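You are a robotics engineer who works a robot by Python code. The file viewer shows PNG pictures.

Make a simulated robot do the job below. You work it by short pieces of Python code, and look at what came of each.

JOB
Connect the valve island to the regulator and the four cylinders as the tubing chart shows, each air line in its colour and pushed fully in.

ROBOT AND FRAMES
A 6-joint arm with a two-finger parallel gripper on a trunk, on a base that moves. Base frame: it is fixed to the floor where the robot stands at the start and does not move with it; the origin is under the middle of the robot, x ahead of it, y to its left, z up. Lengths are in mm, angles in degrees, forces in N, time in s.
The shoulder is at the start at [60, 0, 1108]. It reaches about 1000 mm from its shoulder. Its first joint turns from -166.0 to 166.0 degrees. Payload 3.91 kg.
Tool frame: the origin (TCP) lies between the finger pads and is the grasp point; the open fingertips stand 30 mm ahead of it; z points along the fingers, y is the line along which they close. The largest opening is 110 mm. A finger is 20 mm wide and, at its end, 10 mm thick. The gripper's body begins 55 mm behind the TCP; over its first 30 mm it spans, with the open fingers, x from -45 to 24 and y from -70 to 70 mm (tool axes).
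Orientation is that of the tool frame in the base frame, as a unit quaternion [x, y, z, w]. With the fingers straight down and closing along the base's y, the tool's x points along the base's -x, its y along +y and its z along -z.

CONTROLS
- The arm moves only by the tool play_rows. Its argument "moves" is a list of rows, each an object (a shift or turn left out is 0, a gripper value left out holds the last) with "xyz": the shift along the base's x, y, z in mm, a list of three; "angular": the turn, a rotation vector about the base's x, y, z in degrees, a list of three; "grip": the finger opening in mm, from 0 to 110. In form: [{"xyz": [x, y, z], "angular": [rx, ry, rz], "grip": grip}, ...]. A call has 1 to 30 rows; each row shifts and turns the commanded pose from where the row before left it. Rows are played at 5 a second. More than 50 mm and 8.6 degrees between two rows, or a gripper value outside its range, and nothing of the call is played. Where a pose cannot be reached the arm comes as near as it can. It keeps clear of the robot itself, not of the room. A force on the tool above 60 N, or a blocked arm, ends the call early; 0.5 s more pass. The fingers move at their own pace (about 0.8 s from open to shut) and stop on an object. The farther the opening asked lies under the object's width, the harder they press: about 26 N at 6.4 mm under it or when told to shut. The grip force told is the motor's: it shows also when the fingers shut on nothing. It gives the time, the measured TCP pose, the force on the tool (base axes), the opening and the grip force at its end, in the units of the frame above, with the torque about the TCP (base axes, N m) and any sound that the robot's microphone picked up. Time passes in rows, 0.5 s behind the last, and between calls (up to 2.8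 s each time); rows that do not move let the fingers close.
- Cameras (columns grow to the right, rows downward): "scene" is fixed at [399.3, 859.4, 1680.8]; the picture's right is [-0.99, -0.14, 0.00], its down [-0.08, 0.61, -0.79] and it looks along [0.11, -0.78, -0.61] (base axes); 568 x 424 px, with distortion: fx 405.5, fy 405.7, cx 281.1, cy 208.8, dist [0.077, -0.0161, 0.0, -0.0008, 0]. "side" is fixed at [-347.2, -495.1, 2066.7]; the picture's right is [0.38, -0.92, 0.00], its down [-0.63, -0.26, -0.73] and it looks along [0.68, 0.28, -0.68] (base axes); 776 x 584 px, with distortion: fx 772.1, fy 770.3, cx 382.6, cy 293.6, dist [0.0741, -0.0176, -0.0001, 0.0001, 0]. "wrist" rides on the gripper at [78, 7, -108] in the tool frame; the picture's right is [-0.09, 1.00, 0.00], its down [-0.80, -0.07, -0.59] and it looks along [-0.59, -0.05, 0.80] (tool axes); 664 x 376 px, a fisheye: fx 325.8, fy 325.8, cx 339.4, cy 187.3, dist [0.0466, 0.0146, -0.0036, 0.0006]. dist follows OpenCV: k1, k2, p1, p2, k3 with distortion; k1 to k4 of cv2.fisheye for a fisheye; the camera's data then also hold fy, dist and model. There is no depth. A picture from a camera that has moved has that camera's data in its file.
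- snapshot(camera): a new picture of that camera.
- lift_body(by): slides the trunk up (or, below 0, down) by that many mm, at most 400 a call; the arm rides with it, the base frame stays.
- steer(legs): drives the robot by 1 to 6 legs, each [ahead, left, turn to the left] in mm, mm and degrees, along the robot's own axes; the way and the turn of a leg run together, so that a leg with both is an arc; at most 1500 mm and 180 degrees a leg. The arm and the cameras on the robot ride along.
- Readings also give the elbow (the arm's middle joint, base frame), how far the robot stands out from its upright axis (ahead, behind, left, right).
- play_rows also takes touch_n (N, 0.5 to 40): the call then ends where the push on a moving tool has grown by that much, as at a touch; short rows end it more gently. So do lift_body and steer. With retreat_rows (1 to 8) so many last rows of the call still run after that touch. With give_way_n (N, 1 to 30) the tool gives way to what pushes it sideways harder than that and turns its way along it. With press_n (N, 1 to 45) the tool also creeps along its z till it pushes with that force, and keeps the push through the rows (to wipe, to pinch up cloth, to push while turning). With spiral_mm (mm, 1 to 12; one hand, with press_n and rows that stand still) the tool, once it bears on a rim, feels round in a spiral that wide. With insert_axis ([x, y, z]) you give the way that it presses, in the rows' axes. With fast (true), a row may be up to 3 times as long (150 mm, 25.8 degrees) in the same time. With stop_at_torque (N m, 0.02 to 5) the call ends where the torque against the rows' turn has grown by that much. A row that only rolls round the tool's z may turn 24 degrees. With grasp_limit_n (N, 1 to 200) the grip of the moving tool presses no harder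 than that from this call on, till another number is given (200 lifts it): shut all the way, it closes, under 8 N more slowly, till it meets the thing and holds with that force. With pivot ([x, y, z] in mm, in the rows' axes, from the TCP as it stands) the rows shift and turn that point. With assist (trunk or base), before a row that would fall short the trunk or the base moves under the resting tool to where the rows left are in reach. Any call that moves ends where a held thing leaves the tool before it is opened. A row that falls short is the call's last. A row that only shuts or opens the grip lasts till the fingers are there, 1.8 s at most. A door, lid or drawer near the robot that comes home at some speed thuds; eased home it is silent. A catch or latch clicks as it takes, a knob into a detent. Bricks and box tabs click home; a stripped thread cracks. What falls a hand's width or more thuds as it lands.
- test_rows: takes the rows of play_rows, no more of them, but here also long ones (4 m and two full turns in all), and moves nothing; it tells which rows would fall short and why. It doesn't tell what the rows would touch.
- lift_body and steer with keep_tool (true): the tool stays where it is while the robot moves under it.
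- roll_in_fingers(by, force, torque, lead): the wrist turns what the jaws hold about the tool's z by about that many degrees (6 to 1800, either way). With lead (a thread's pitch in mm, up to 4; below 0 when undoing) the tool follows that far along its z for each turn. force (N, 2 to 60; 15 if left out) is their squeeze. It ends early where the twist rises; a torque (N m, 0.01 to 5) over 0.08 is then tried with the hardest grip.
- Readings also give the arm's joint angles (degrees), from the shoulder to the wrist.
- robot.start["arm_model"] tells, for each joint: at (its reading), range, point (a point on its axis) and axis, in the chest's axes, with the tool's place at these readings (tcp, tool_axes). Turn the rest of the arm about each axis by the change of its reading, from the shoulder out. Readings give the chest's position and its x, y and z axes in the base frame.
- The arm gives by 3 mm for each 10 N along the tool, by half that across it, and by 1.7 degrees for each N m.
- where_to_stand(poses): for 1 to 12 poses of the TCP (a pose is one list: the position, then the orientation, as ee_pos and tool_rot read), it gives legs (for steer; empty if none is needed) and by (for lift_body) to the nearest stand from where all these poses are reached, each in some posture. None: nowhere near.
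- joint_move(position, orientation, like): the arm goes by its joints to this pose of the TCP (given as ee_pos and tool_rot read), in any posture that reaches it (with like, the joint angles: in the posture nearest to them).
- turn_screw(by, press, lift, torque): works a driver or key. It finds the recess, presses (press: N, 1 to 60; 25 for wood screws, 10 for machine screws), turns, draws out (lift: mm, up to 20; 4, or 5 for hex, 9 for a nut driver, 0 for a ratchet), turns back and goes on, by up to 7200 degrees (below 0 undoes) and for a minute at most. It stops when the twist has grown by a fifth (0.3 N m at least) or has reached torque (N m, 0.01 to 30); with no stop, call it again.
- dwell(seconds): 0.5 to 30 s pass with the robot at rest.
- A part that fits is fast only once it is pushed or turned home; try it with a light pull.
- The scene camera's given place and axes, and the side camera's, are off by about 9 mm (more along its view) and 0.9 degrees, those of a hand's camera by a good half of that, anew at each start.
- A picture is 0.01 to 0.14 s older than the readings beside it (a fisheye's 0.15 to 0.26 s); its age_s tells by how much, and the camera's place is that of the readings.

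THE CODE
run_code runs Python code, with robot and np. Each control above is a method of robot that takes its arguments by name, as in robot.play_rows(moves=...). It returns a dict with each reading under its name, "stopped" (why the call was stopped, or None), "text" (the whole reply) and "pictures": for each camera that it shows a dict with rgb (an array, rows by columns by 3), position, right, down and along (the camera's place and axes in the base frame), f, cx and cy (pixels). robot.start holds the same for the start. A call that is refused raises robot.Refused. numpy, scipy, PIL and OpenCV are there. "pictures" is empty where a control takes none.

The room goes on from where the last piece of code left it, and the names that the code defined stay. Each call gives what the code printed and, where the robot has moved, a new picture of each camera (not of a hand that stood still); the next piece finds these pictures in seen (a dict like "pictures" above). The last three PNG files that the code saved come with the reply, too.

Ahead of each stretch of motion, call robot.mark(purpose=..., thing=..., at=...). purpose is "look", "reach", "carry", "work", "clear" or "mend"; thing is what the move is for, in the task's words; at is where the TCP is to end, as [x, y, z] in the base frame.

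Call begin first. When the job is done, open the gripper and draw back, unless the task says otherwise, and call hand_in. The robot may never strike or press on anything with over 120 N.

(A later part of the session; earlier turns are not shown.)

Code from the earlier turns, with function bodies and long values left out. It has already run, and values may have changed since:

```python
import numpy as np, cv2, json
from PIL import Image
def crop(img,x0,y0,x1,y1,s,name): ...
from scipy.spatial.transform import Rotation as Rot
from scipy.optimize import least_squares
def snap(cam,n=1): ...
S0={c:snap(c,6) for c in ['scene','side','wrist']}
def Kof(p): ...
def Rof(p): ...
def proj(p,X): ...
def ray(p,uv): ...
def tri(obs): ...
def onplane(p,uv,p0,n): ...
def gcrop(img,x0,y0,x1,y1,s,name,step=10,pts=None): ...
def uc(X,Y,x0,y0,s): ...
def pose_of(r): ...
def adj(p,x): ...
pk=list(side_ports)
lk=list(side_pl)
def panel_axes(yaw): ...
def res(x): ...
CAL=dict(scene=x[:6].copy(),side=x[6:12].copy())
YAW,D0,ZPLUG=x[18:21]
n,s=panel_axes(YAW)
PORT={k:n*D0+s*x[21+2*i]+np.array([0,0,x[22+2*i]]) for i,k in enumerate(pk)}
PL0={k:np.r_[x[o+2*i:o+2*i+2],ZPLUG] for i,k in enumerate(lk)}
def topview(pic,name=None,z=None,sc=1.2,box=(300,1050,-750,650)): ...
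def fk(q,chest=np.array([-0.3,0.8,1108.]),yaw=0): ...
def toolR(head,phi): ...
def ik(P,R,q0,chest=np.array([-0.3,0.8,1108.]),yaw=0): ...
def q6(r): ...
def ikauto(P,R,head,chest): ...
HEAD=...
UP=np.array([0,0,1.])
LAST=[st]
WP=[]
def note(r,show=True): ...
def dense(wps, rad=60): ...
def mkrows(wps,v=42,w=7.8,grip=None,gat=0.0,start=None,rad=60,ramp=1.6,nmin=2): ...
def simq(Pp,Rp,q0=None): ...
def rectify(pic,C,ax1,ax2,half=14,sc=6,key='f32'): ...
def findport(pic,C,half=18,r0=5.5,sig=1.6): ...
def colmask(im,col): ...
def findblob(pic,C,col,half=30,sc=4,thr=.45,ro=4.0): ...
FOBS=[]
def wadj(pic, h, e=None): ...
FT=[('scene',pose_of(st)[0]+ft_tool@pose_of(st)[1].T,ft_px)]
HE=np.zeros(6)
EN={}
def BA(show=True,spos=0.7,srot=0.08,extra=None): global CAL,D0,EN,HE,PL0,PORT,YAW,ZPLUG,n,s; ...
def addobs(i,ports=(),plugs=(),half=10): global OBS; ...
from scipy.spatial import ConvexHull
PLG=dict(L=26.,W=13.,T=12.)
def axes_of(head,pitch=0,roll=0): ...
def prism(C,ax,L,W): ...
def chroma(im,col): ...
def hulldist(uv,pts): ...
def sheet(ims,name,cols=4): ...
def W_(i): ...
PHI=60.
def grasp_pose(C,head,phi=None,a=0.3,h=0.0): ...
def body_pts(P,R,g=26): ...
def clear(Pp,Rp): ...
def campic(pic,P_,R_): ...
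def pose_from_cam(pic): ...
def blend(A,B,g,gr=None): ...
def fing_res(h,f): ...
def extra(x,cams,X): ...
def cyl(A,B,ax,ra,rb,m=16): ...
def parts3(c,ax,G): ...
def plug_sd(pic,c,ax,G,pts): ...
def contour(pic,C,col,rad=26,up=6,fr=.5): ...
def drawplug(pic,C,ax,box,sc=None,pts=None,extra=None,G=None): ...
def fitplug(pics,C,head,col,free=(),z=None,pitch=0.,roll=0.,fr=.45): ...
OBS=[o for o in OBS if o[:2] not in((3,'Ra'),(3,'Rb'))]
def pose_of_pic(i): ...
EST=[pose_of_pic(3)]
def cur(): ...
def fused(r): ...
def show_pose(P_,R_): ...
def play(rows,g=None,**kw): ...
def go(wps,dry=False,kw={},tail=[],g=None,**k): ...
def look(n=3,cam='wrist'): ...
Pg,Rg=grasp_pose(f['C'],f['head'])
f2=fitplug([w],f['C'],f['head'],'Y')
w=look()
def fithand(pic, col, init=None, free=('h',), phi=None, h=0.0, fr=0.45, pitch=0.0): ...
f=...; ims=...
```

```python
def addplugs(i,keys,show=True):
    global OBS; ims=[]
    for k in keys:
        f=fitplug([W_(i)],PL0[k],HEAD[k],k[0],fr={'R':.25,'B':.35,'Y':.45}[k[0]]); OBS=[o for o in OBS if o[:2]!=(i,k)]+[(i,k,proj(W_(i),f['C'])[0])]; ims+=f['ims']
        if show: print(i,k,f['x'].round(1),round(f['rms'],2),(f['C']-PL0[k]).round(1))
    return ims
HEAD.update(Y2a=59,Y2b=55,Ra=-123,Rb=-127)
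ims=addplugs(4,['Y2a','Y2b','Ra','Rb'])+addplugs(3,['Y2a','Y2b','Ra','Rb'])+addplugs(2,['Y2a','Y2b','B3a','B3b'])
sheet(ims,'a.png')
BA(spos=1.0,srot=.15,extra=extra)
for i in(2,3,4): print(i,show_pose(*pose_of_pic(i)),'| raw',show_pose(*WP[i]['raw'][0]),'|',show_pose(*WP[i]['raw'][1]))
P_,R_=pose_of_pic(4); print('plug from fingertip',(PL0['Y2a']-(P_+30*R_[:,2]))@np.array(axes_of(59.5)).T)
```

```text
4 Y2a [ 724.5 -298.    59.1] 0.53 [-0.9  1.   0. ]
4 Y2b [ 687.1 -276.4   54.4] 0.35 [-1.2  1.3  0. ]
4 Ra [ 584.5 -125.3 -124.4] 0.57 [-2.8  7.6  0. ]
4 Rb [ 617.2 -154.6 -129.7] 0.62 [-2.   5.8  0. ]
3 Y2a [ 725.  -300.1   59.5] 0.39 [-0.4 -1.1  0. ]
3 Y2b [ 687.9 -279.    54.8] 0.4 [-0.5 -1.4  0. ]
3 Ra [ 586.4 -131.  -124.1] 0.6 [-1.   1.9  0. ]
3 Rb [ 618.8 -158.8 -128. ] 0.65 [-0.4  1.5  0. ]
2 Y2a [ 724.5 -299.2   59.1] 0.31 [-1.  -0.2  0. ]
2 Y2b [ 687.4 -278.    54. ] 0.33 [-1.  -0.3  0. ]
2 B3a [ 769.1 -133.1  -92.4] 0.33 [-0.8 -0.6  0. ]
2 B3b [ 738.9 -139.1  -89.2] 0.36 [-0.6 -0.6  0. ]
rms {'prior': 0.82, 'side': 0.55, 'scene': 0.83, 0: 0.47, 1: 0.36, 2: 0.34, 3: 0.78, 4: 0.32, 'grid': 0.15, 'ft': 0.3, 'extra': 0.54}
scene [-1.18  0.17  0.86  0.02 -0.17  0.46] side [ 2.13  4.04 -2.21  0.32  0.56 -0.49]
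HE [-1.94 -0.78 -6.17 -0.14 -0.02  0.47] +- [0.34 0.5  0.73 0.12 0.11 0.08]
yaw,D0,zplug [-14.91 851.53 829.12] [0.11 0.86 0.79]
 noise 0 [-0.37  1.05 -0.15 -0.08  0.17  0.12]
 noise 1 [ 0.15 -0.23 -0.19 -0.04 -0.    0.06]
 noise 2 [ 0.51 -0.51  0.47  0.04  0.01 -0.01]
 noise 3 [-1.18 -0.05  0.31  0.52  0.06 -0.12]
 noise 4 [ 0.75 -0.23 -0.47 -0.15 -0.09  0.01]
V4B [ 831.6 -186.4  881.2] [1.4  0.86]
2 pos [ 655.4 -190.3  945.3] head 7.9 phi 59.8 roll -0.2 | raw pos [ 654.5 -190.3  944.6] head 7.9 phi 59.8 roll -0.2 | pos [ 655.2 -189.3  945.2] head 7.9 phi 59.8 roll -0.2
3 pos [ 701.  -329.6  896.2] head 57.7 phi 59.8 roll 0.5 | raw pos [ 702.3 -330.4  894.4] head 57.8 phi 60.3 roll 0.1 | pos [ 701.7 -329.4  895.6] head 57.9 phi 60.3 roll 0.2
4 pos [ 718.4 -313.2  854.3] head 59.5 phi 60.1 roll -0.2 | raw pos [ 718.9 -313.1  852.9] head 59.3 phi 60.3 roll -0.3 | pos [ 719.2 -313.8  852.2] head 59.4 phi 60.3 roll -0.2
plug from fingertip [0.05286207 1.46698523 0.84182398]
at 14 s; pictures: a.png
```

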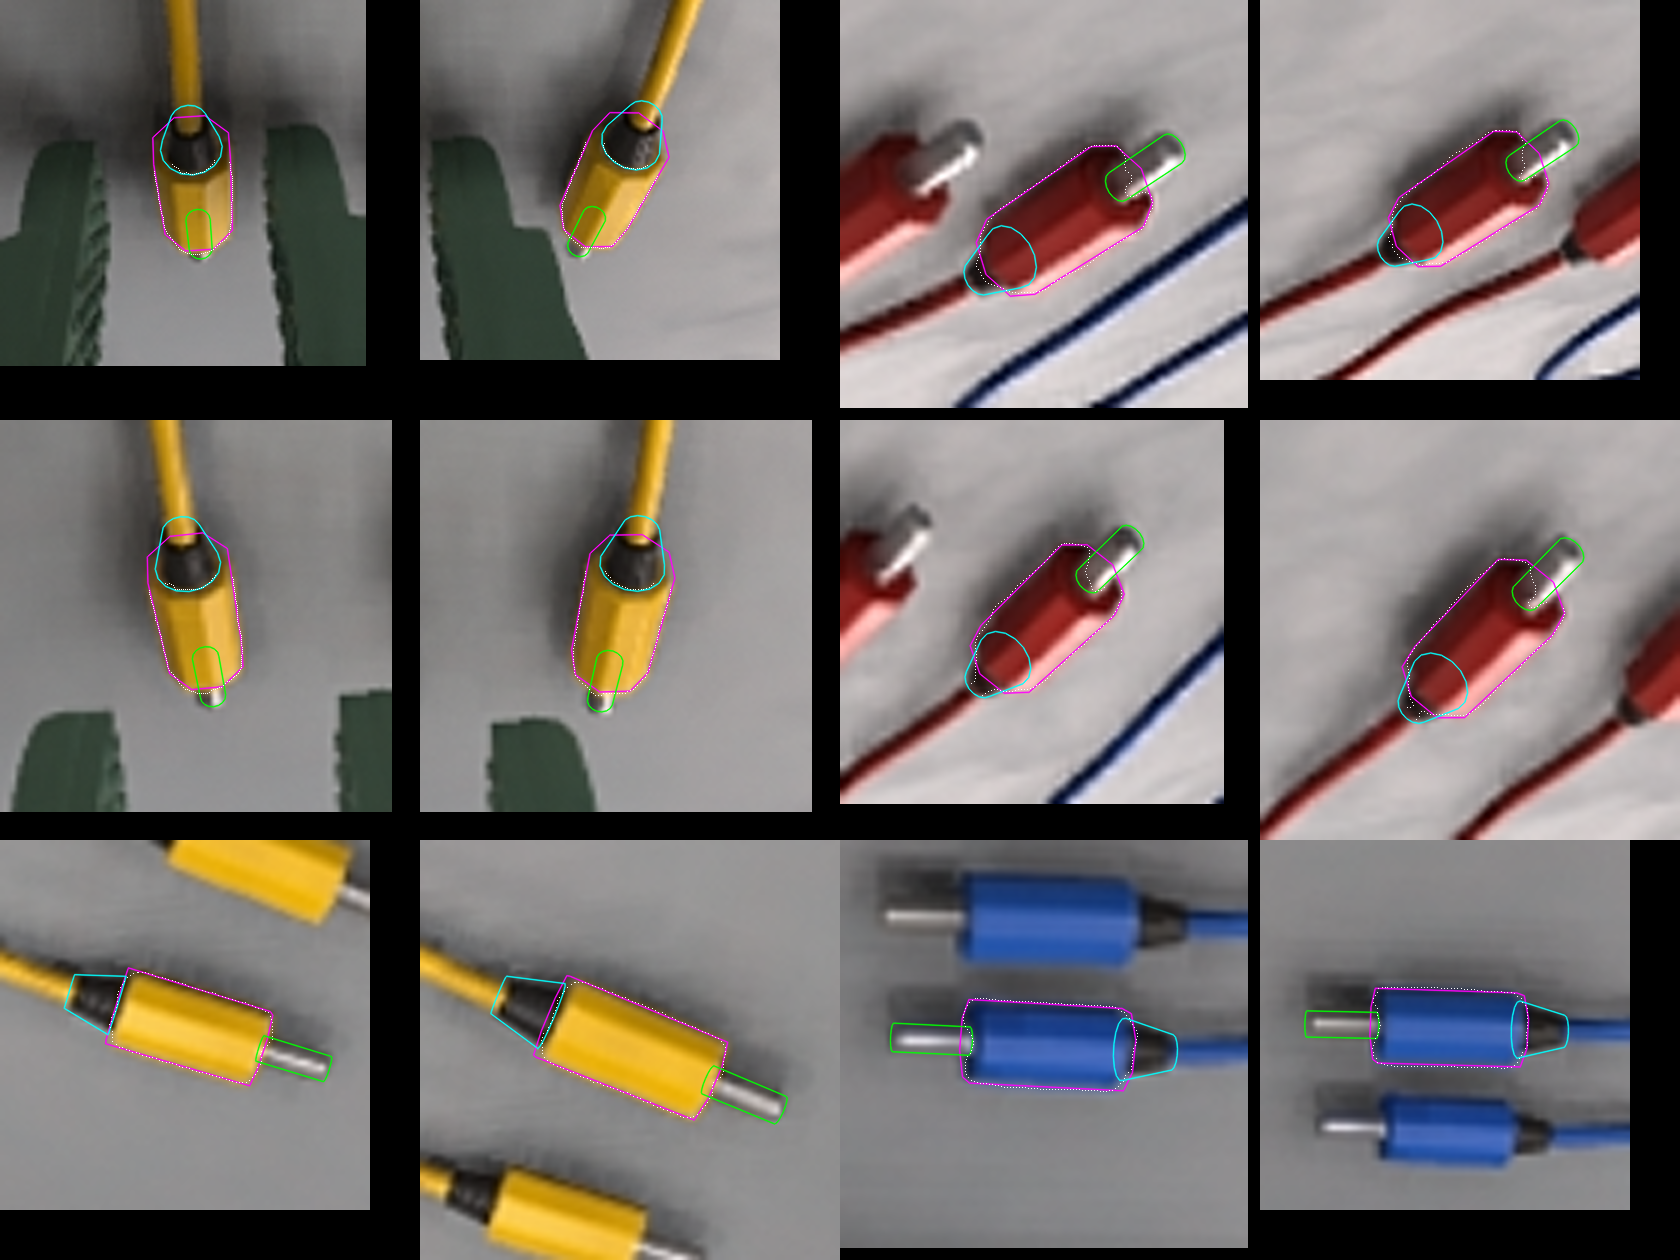

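```python
GRP=np.array([0 if k[0]=='V' or k=='P' else (2 if k=='REG' else 1) for k in pk]); DOFF=np.zeros(2)
def BA(show=True,spos=1.0,srot=0.15):
    global CAL,HE,EN,YAW,D0,ZPLUG,PORT,PL0,n,s,DOFF
    ids=sorted({o[0] for o in OBS})
    x0=np.r_[CAL['scene'],CAL['side'],HE,YAW,D0,ZPLUG,DOFF,np.array([[PORT[k]@s,PORT[k][2]] for k in pk]).ravel(),np.array([PL0[k][:2] for k in lk]).ravel(),np.array([EN.get(i,np.zeros(6)) for i in ids]).ravel()]
    o1=23;o2=o1+2*len(pk);o3=o2+2*len(lk); allk=pk+lk; ki={k:i for i,k in enumerate(allk)}
    G={}
    for c,k,uv in FOBS+OBS: G.setdefault(c,[]).append((ki[k],uv))
    G={c:(np.array([a for a,b in v]),np.array([b for a,b in v])) for c,v in G.items()}
    def pts(x):
        n_,s_=panel_axes(x[18]); Z=x[o1:o2].reshape(-1,2); dd=(x[19]+np.r_[0,x[21:23]][GRP])[:,None]
        return np.r_[n_*dd+Z[:,:1]*s_+Z[:,1:]*UP,np.c_[x[o2:o3].reshape(-1,2),np.full(len(lk),x[20])]],Z
    def parts(x):
        X,Z=pts(x); Z={k:Z[i] for i,k in enumerate(pk)}
        cams=dict(scene=adj(S0['scene'],x[:6]),side=adj(S0['side'],x[6:12]))
        for j,i in enumerate(ids): cams[i]=wadj(WP[i],x[12:18],x[o3+6*j:o3+6*j+6])
        r={'prior':np.r_[x[:3]/6,x[3:6]/.55,x[6:9]/6,x[9:12]/.55,x[12:15]/3,x[15:18]/.33,x[21:23]/2,(x[o3:].reshape(-1,6)/np.r_[[spos]*3,[srot]*3]).ravel()]}
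        for c,(ii,uv) in G.items():
            sg=np.where(ii<len(pk),.2,.35)
            if not isinstance(c,str):
                dist=np.linalg.norm(X[ii]-cams[c]['position'],axis=1); sg=np.hypot(sg,np.where(ii<len(pk),.1,.3)*326/dist)
            r[c]=((proj(cams[c],X[ii])-uv)/sg[:,None]).ravel()
        g=[(Z[a][1]-Z[b][1])/.1 for a,b in(('CI','GI'),('CO','GO'),('LI','PI'),('LO','PO'),('CI','CO'),('LI','LO'),('V1A','V2A'),('V1A','V3A'),('V1A','V4A'),('V1B','V2B'),('V1B','V3B'),('V1B','V4B'))]
        g+=[(Z[a][0]-Z[b][0])/.1 for a,b in(('CI','LI'),('CO','LO'),('GI','PI'),('GO','PO'),('V1A','V1B'),('V2A','V2B'),('V3A','V3B'),('V4A','V4B'))]
        r['grid']=np.array(g)
        r['ft']=np.concatenate([(proj(cams[c],W2)-uv).ravel()/1.0 for c,W2,uv in FT])
        r['extra']=extra(x,cams,X)
        return r
    sol=least_squares(lambda x:np.concatenate(list(parts(x).values())),x0,loss='soft_l1',f_scale=2.0); x=sol.x
    CAL=dict(scene=x[:6].copy(),side=x[6:12].copy()); HE=x[12:18].copy(); YAW,D0,ZPLUG=x[18:21]; DOFF=x[21:23].copy(); n,s=panel_axes(YAW)
    X,Z=pts(x); PORT={k:X[i] for i,k in enumerate(pk)}; PL0={k:X[len(pk)+i] for i,k in enumerate(lk)}
    EN={i:x[o3+6*j:o3+6*j+6].copy() for j,i in enumerate(ids)}
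    if show:
        sd=np.sqrt(np.diag(np.linalg.inv(sol.jac.T@sol.jac)))
        print('rms',{k:round(float(np.sqrt(np.mean(v**2))),2) for k,v in parts(x).items()})
        print('HE',HE.round(2),'+-',sd[12:18].round(2)); print('yaw,D0,zplug,doff',x[18:23].round(2),sd[18:23].round(2))
        for i in ids[-8:]: print(' noise',i,EN[i].round(2))
        print('V4B',PORT['V4B'].round(1),sd[o1+2*pk.index('V4B'):][:2].round(2))
BA()
P_,R_=pose_of_pic(4); print('plug from fingertip',(PL0['Y2a']-(P_+30*R_[:,2]))@np.array(axes_of(59.5)).T)
for k in pk: print(k,round(PORT[k]@s-PORT['V1A']@s,1),round(PORT[k][2]-ZPLUG,1),end=' | ')
HOLD=dict(a=0.1,h=0.8,y=0.,phi=60.,yaw=0.)
def port_pose(port,gap,hold=None,dz=0,ds=0):
    # gap: distance of the tip's end from the port's face (-T is fully in)
    H=hold or HOLD; R=toolR(YAW-H['yaw'],H['phi']); u,v,_=axes_of(YAW-H['yaw'])
    C=(PORT[port] if isinstance(port,str) else port)-n*(gap+PLG['T']+PLG['L']/2)+dz*UP+ds*s
    return C-H['a']*u-H['y']*v-H['h']*UP-30*R[:,2],R
Pi,Ri=port_pose('V4B',15)
P_,R_=cur()
wps=[(P_+35*UP-12*n,R_),(Pi-45*n+5*UP,Ri),(Pi,Ri)]
go(wps,dry=True,v=35);
```

```text
rms {'prior': 0.81, 'side': 0.57, 'scene': 0.84, 0: 0.48, 1: 0.37, 2: 0.33, 3: 0.75, 4: 0.31, 'grid': 0.16, 'ft': 0.3, 'extra': 0.54}
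HE [-1.9  -0.81 -6.16 -0.12 -0.01  0.48] +- [0.34 0.49 0.73 0.12 0.11 0.08]
yaw,D0,zplug,doff [-14.91 851.67 829.13  -0.23  -0.55] [0.11 0.87 0.79 0.28 0.61]
 noise 0 [-0.35  1.1  -0.22 -0.07  0.16  0.12]
 noise 1 [ 0.15 -0.26 -0.25 -0.03  0.    0.05]
 noise 2 [ 0.57 -0.56  0.53  0.04  0.02 -0.01]
 noise 3 [-1.23  0.    0.38  0.52  0.04 -0.13]
 noise 4 [ 0.84 -0.32 -0.41 -0.16 -0.1   0.01]
V4B [ 831.7 -186.5  881.3] [1.4  0.85]
plug from fingertip [0.04286045 1.47546017 0.7947733 ]
CI -242.9 195.1 | CO -115.0 195.1 | LI -242.9 85.3 | LO -115.1 85.3 | REG 107.7 218.0 | V1A 0.0 94.1 | V2A 41.9 94.1 | V3A 84.0 94.1 | V4A 125.9 94.1 | V1B 0.0 52.1 | V2B 42.0 52.1 | V3B 84.0 52.2 | V4B 125.9 52.1 | P 169.9 74.2 | GO 246.7 195.1 | GI 374.8 195.1 | PO 246.7 85.3 | PI 374.7 85.3 | 13 rows; q min [  12.   51.   38.   -4.   23. -102.    0.] max [34. 71. 76. 33. 76.  7.  0.] end [12. 55. 70. -4. 25.  6.  0.] dq [ 3.  4.  5. 12.  6. 20.  0.] clear of face plane 12, lowest 0.8 over table
at 14 s; pictures: none, as the robot has not moved
```

```python
EST[0]=pose_of_pic(4); P_,R_=cur()
wps=[(P_+35*UP-12*n,R_),(Pi-45*n+5*UP,Ri),(Pi,Ri)]
robot.mark(purpose='carry',thing='yellow air line to V4 B',at=port_pose('V4B',-12)[0].round().tolist())
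go(wps,v=35)
w=look()
gcrop(w['rgb'],200,90,480,250,5,'a.png',step=0,pts=proj(w,list(PORT.values())))
f=fithand(w,'Y',free=(),h=.8); print(f['x'].round(2),f['rms'])
```

```text
t 17.2 pos [780.6, -170.6, 903.8] head -14.6 phi 60.2 roll -0.4 F [-0.2, -0.5, 0.0] T [-0.01, 0.02, -0.04] g 11.3 26.2 q [11.5 55.2 69.4 -4.3 25.7  6.5] chest [51.0, 38.3, 1036.5] STOP None
    ["joints allow a turn about the tool's z of: [160.0, -180.0]"]
   read-cmd [ 1.2  1.9 -2.7] [-0.33  0.26  0.31]
pic 6
[12.14  4.44 42.51] 1.8895212357722022
at 17 s; pictures: scene, wrist, side, a.png
```

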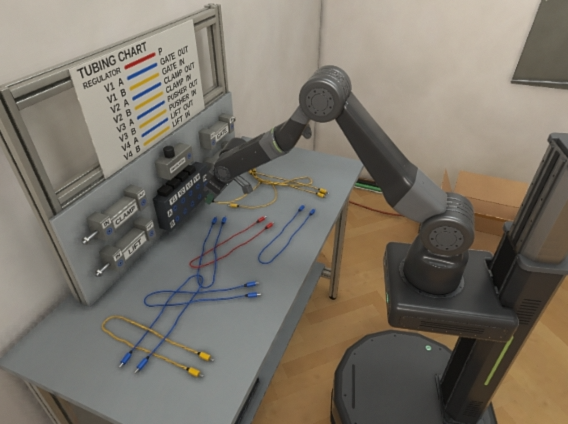

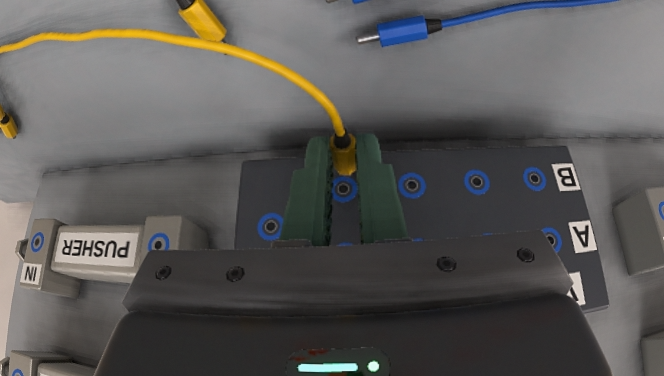

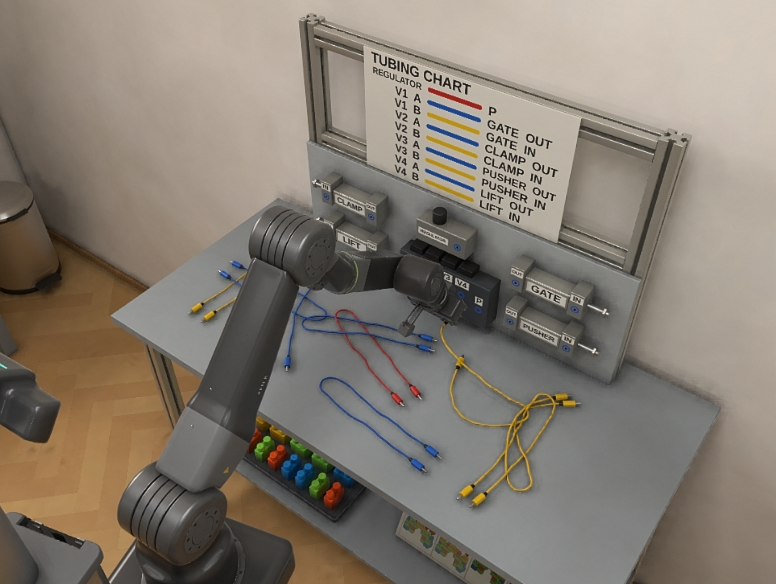

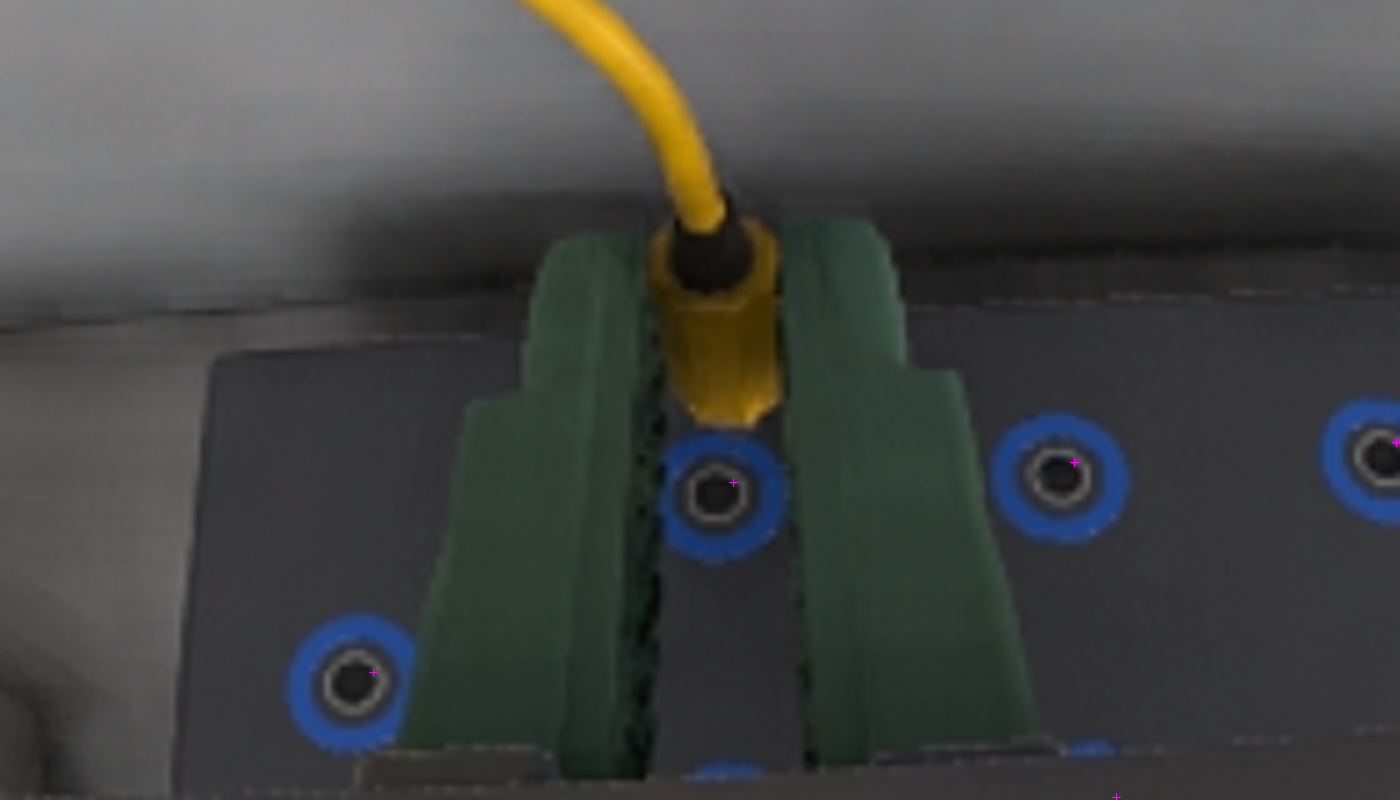

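```python
def tv(name='a.png',box=(330,950,-650,50),sc=2.2):
    global FS
    FS={c:look(3,c) for c in('side','scene')}
    topview(FS['side'],name,box=box,sc=sc)
tv()
gcrop(FS['side']['rgb'],420,310,600,520,7,'b.png',step=0)
def portfit(pic,C,half=6,mask=None):
    # ring template with the fingers and lines masked out
    sc=6; im,A,B=rectify(pic,C,s,-UP,half+11,sc); bl=chroma(im,'B')
    ok=~(((im[...,1]-im[...,2])>2)&((im[...,1]-im[...,0])>5))&(chroma(im,'Y')<.15)&(chroma(im,'R')<.15)
    ok=cv2.erode(ok.astype(np.uint8),np.ones((7,7),np.uint8))>0
    if mask is not None: ok&=mask(A,B)
    lum=im.mean(-1)
    def score(x,ret=False):
        r=np.hypot(A-x[0],B-x[1]); ring=1/(1+np.exp(-(r-RI)/.3))/(1+np.exp((r-RO)/.3)); w_=ok*(1/(1+np.exp((r-RO-1.8)/.3)))
        mu=(w_*ring).sum()/w_.sum(); mb=(w_*bl).sum()/w_.sum()
        return -(w_*(ring-mu)*(bl-mb)).sum()/np.sqrt((w_*(ring-mu)**2).sum()*(w_*(bl-mb)**2).sum()+1e-9)
    from scipy.optimize import minimize
    g=np.arange(-half,half+.1,1.5); x0=min(((score([a,b]),a,b) for a in g for b in g))[1:]
    so=minimize(score,x0,method='Nelder-Mead',options=dict(xatol=.01,fatol=1e-6,initial_simplex=np.array(x0)+np.array([[0,0],[.6,0],[0,.6]])))
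    X=C+so.x[0]*s-so.x[1]*UP; v=np.clip(im*1.5,0,255).astype(np.uint8).copy(); c=tuple(int(round((t+half+11)*sc*16-8)) for t in so.x)
    for rr in(RI,RO,2.5): cv2.circle(v,c,int(rr*sc*16),(255,0,255),1,cv2.LINE_AA,4)
    return proj(pic,X)[0],X,-so.fun,v
RI,RO=5.0,7.8
ims=[]
for k in['V4B','V3B','V2B','V1B','P','PO','PI']:
    uv,X,q,v=portfit(w,PORT[k]); print(k,uv.round(2),((X-PORT[k])@s).round(2),(X-PORT[k])[2].round(2),round(q,2)); ims.append(v)
sheet([cv2.resize(i,None,fx=2,fy=2) for i in ims],'c.png')
```

```text
V4B [343.26 188.63] 1.83 1.63 0.83
V3B [411.5  184.86] 2.0 1.86 0.81
V2B [476.33 181.38] 2.12 2.19 0.82
V1B [534.13 178.21] 2.23 2.48 0.82
P [270.11 226.08] 2.55 1.19 0.81
PO [158.17 243.61] 2.98 -0.11 0.66
PI [ 36.87 241.68] 4.39 -0.2 0.8
at 17 s; pictures: a.png, b.png, c.png
```

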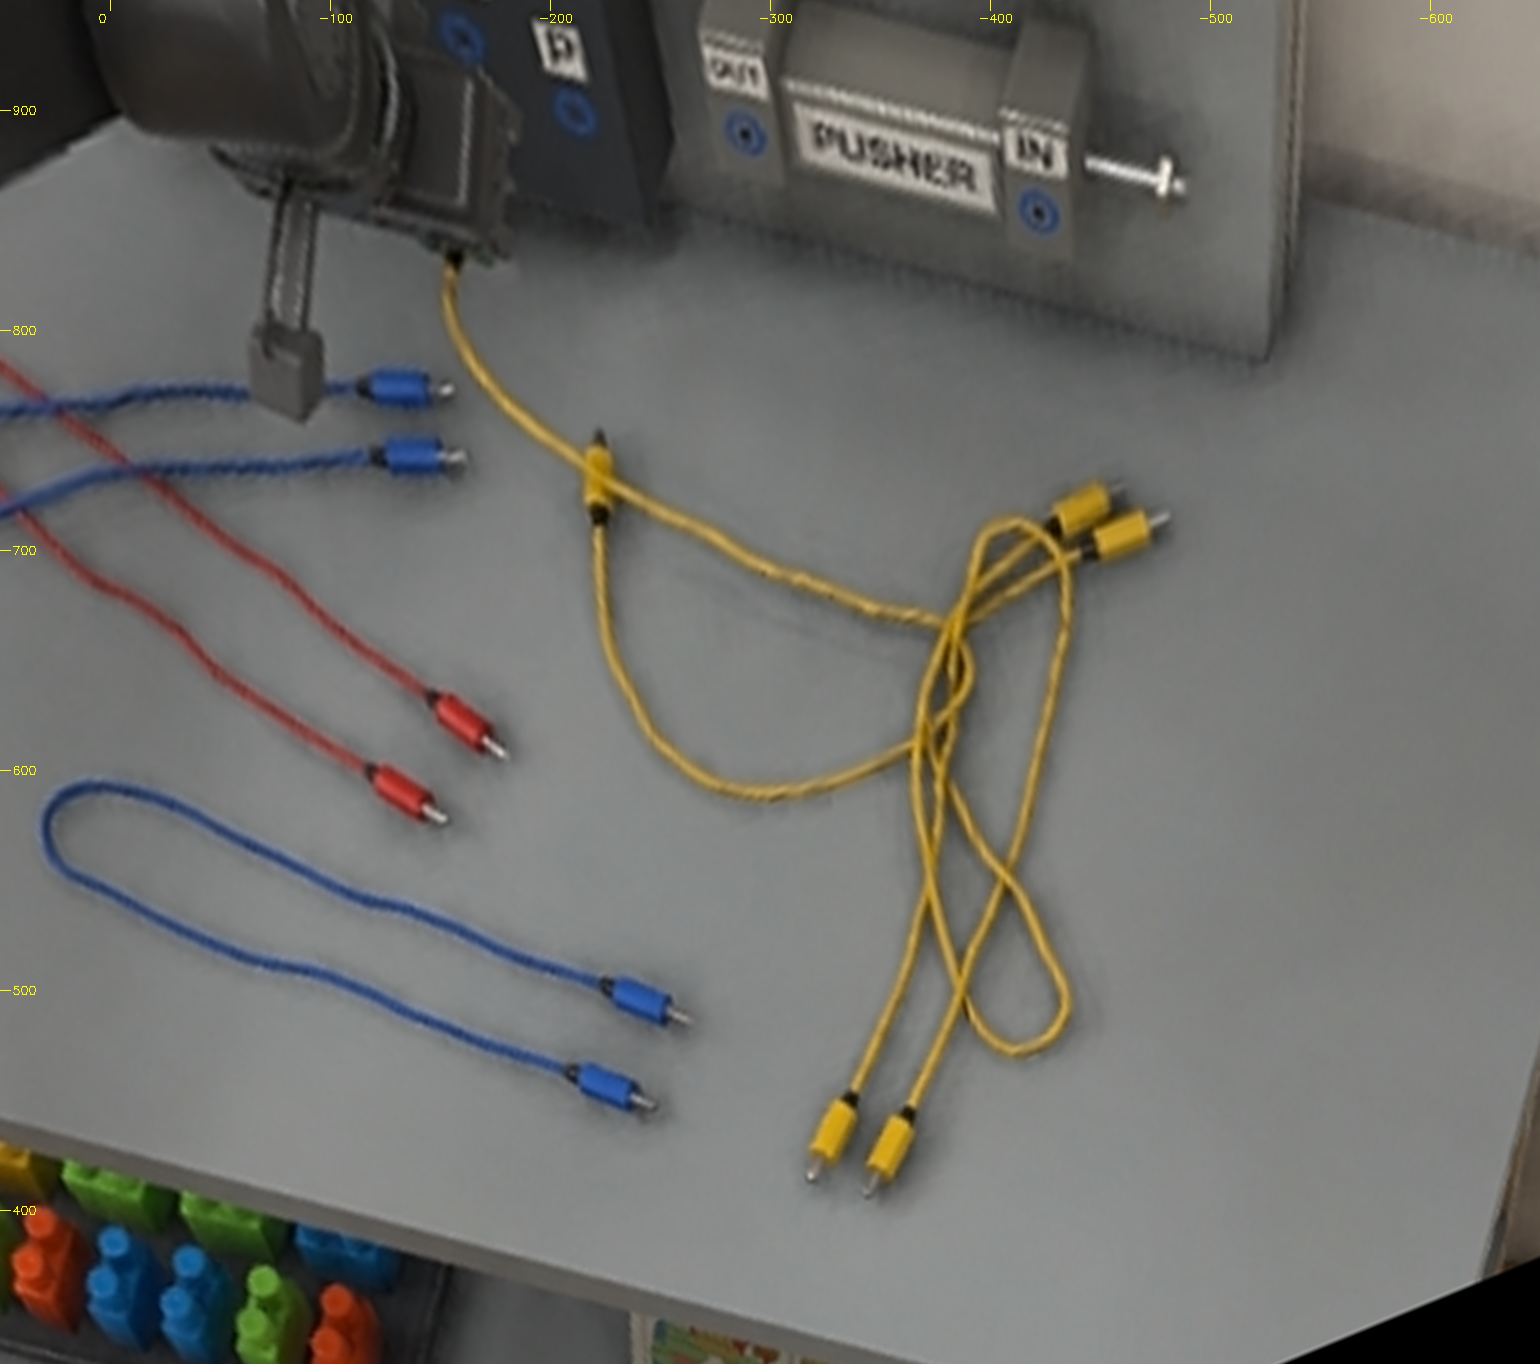

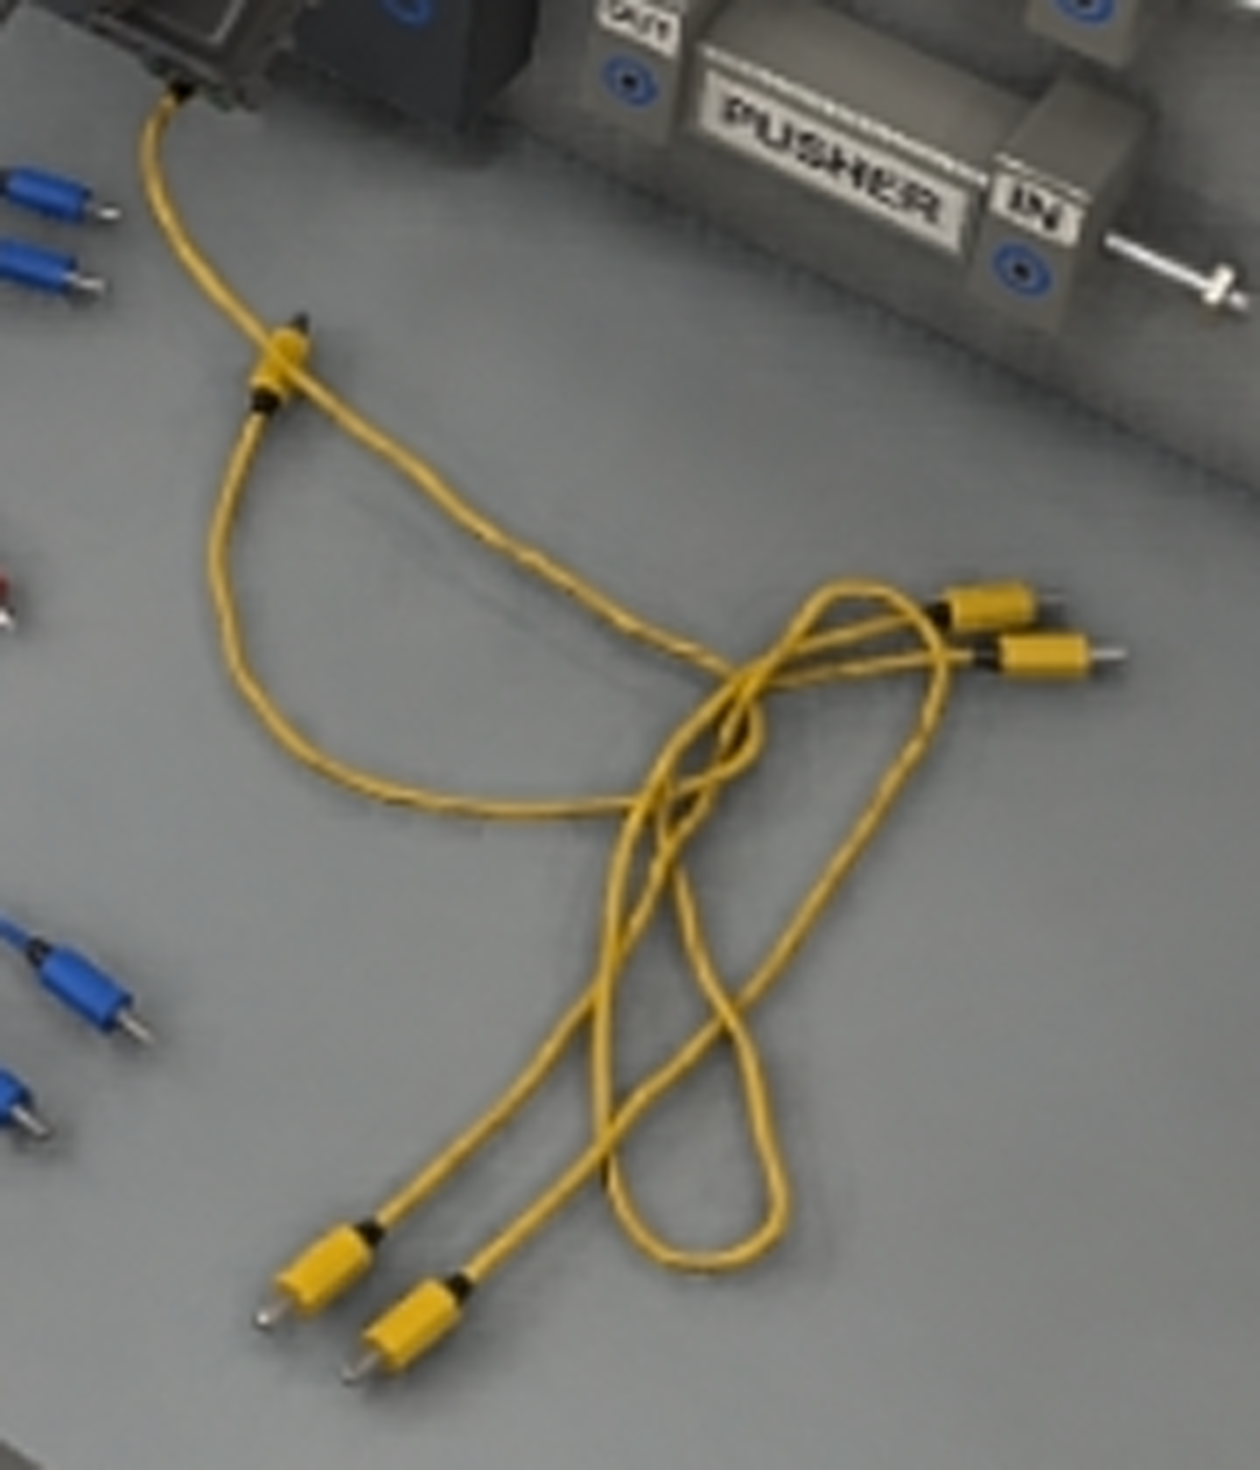

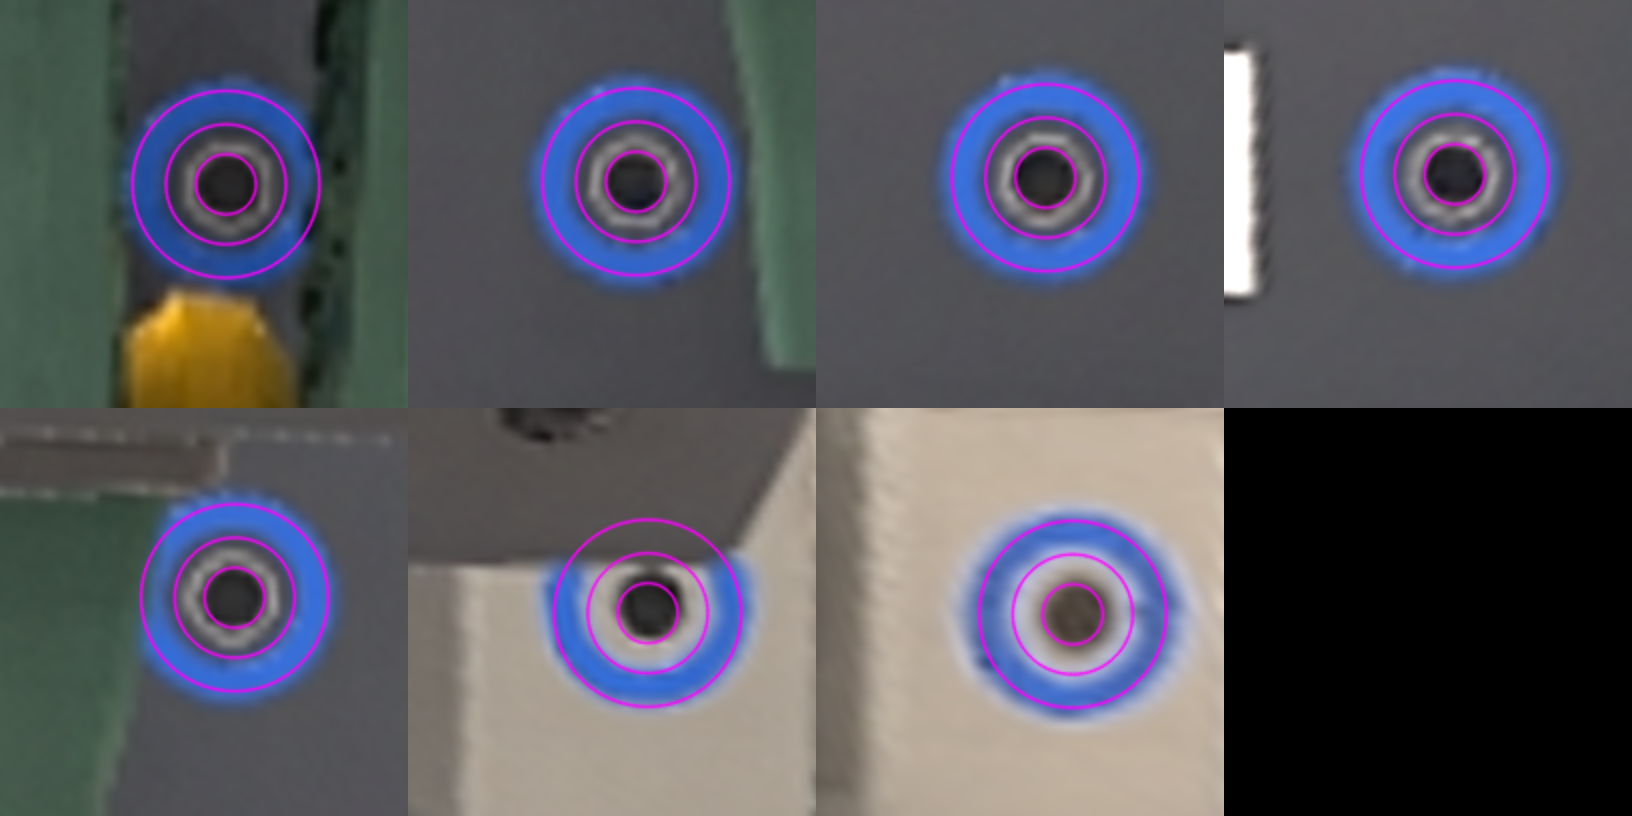

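```python
def z2(pic,x0,y0,x1,y1,sc,name=None,gain=1.0,flip=False):
    a=pic.get('f32',pic['rgb'])[y0:y1,x0:x1].astype(np.float32)
    a=cv2.resize(a,None,fx=sc,fy=sc,interpolation=cv2.INTER_LANCZOS4); a=np.clip(a*gain,0,255).astype(np.uint8)
    if flip: a=a[::-1,::-1].copy()
    if name: Image.fromarray(a).save(name)
    return a
z2(WP[0],310,45,510,130,8,'a.png',1.3,True)
z2(WP[2],490,70,664,195,9,'b.png',1.4,True)
a=z2(WP[0],510,60,610,140,8,None,1.3,True); b=z2(WP[0],0,60,100,150,8,None,1.3,True); c=z2(S0['side'],510,420,630,510,7,None,1.3); d=z2(S0['wrist'],50,170,130,260,8,None,1.1,True)
sheet([a,b,c,d],'c.png',2)
```

```text
at 17 s; pictures: a.png, b.png, c.png
```

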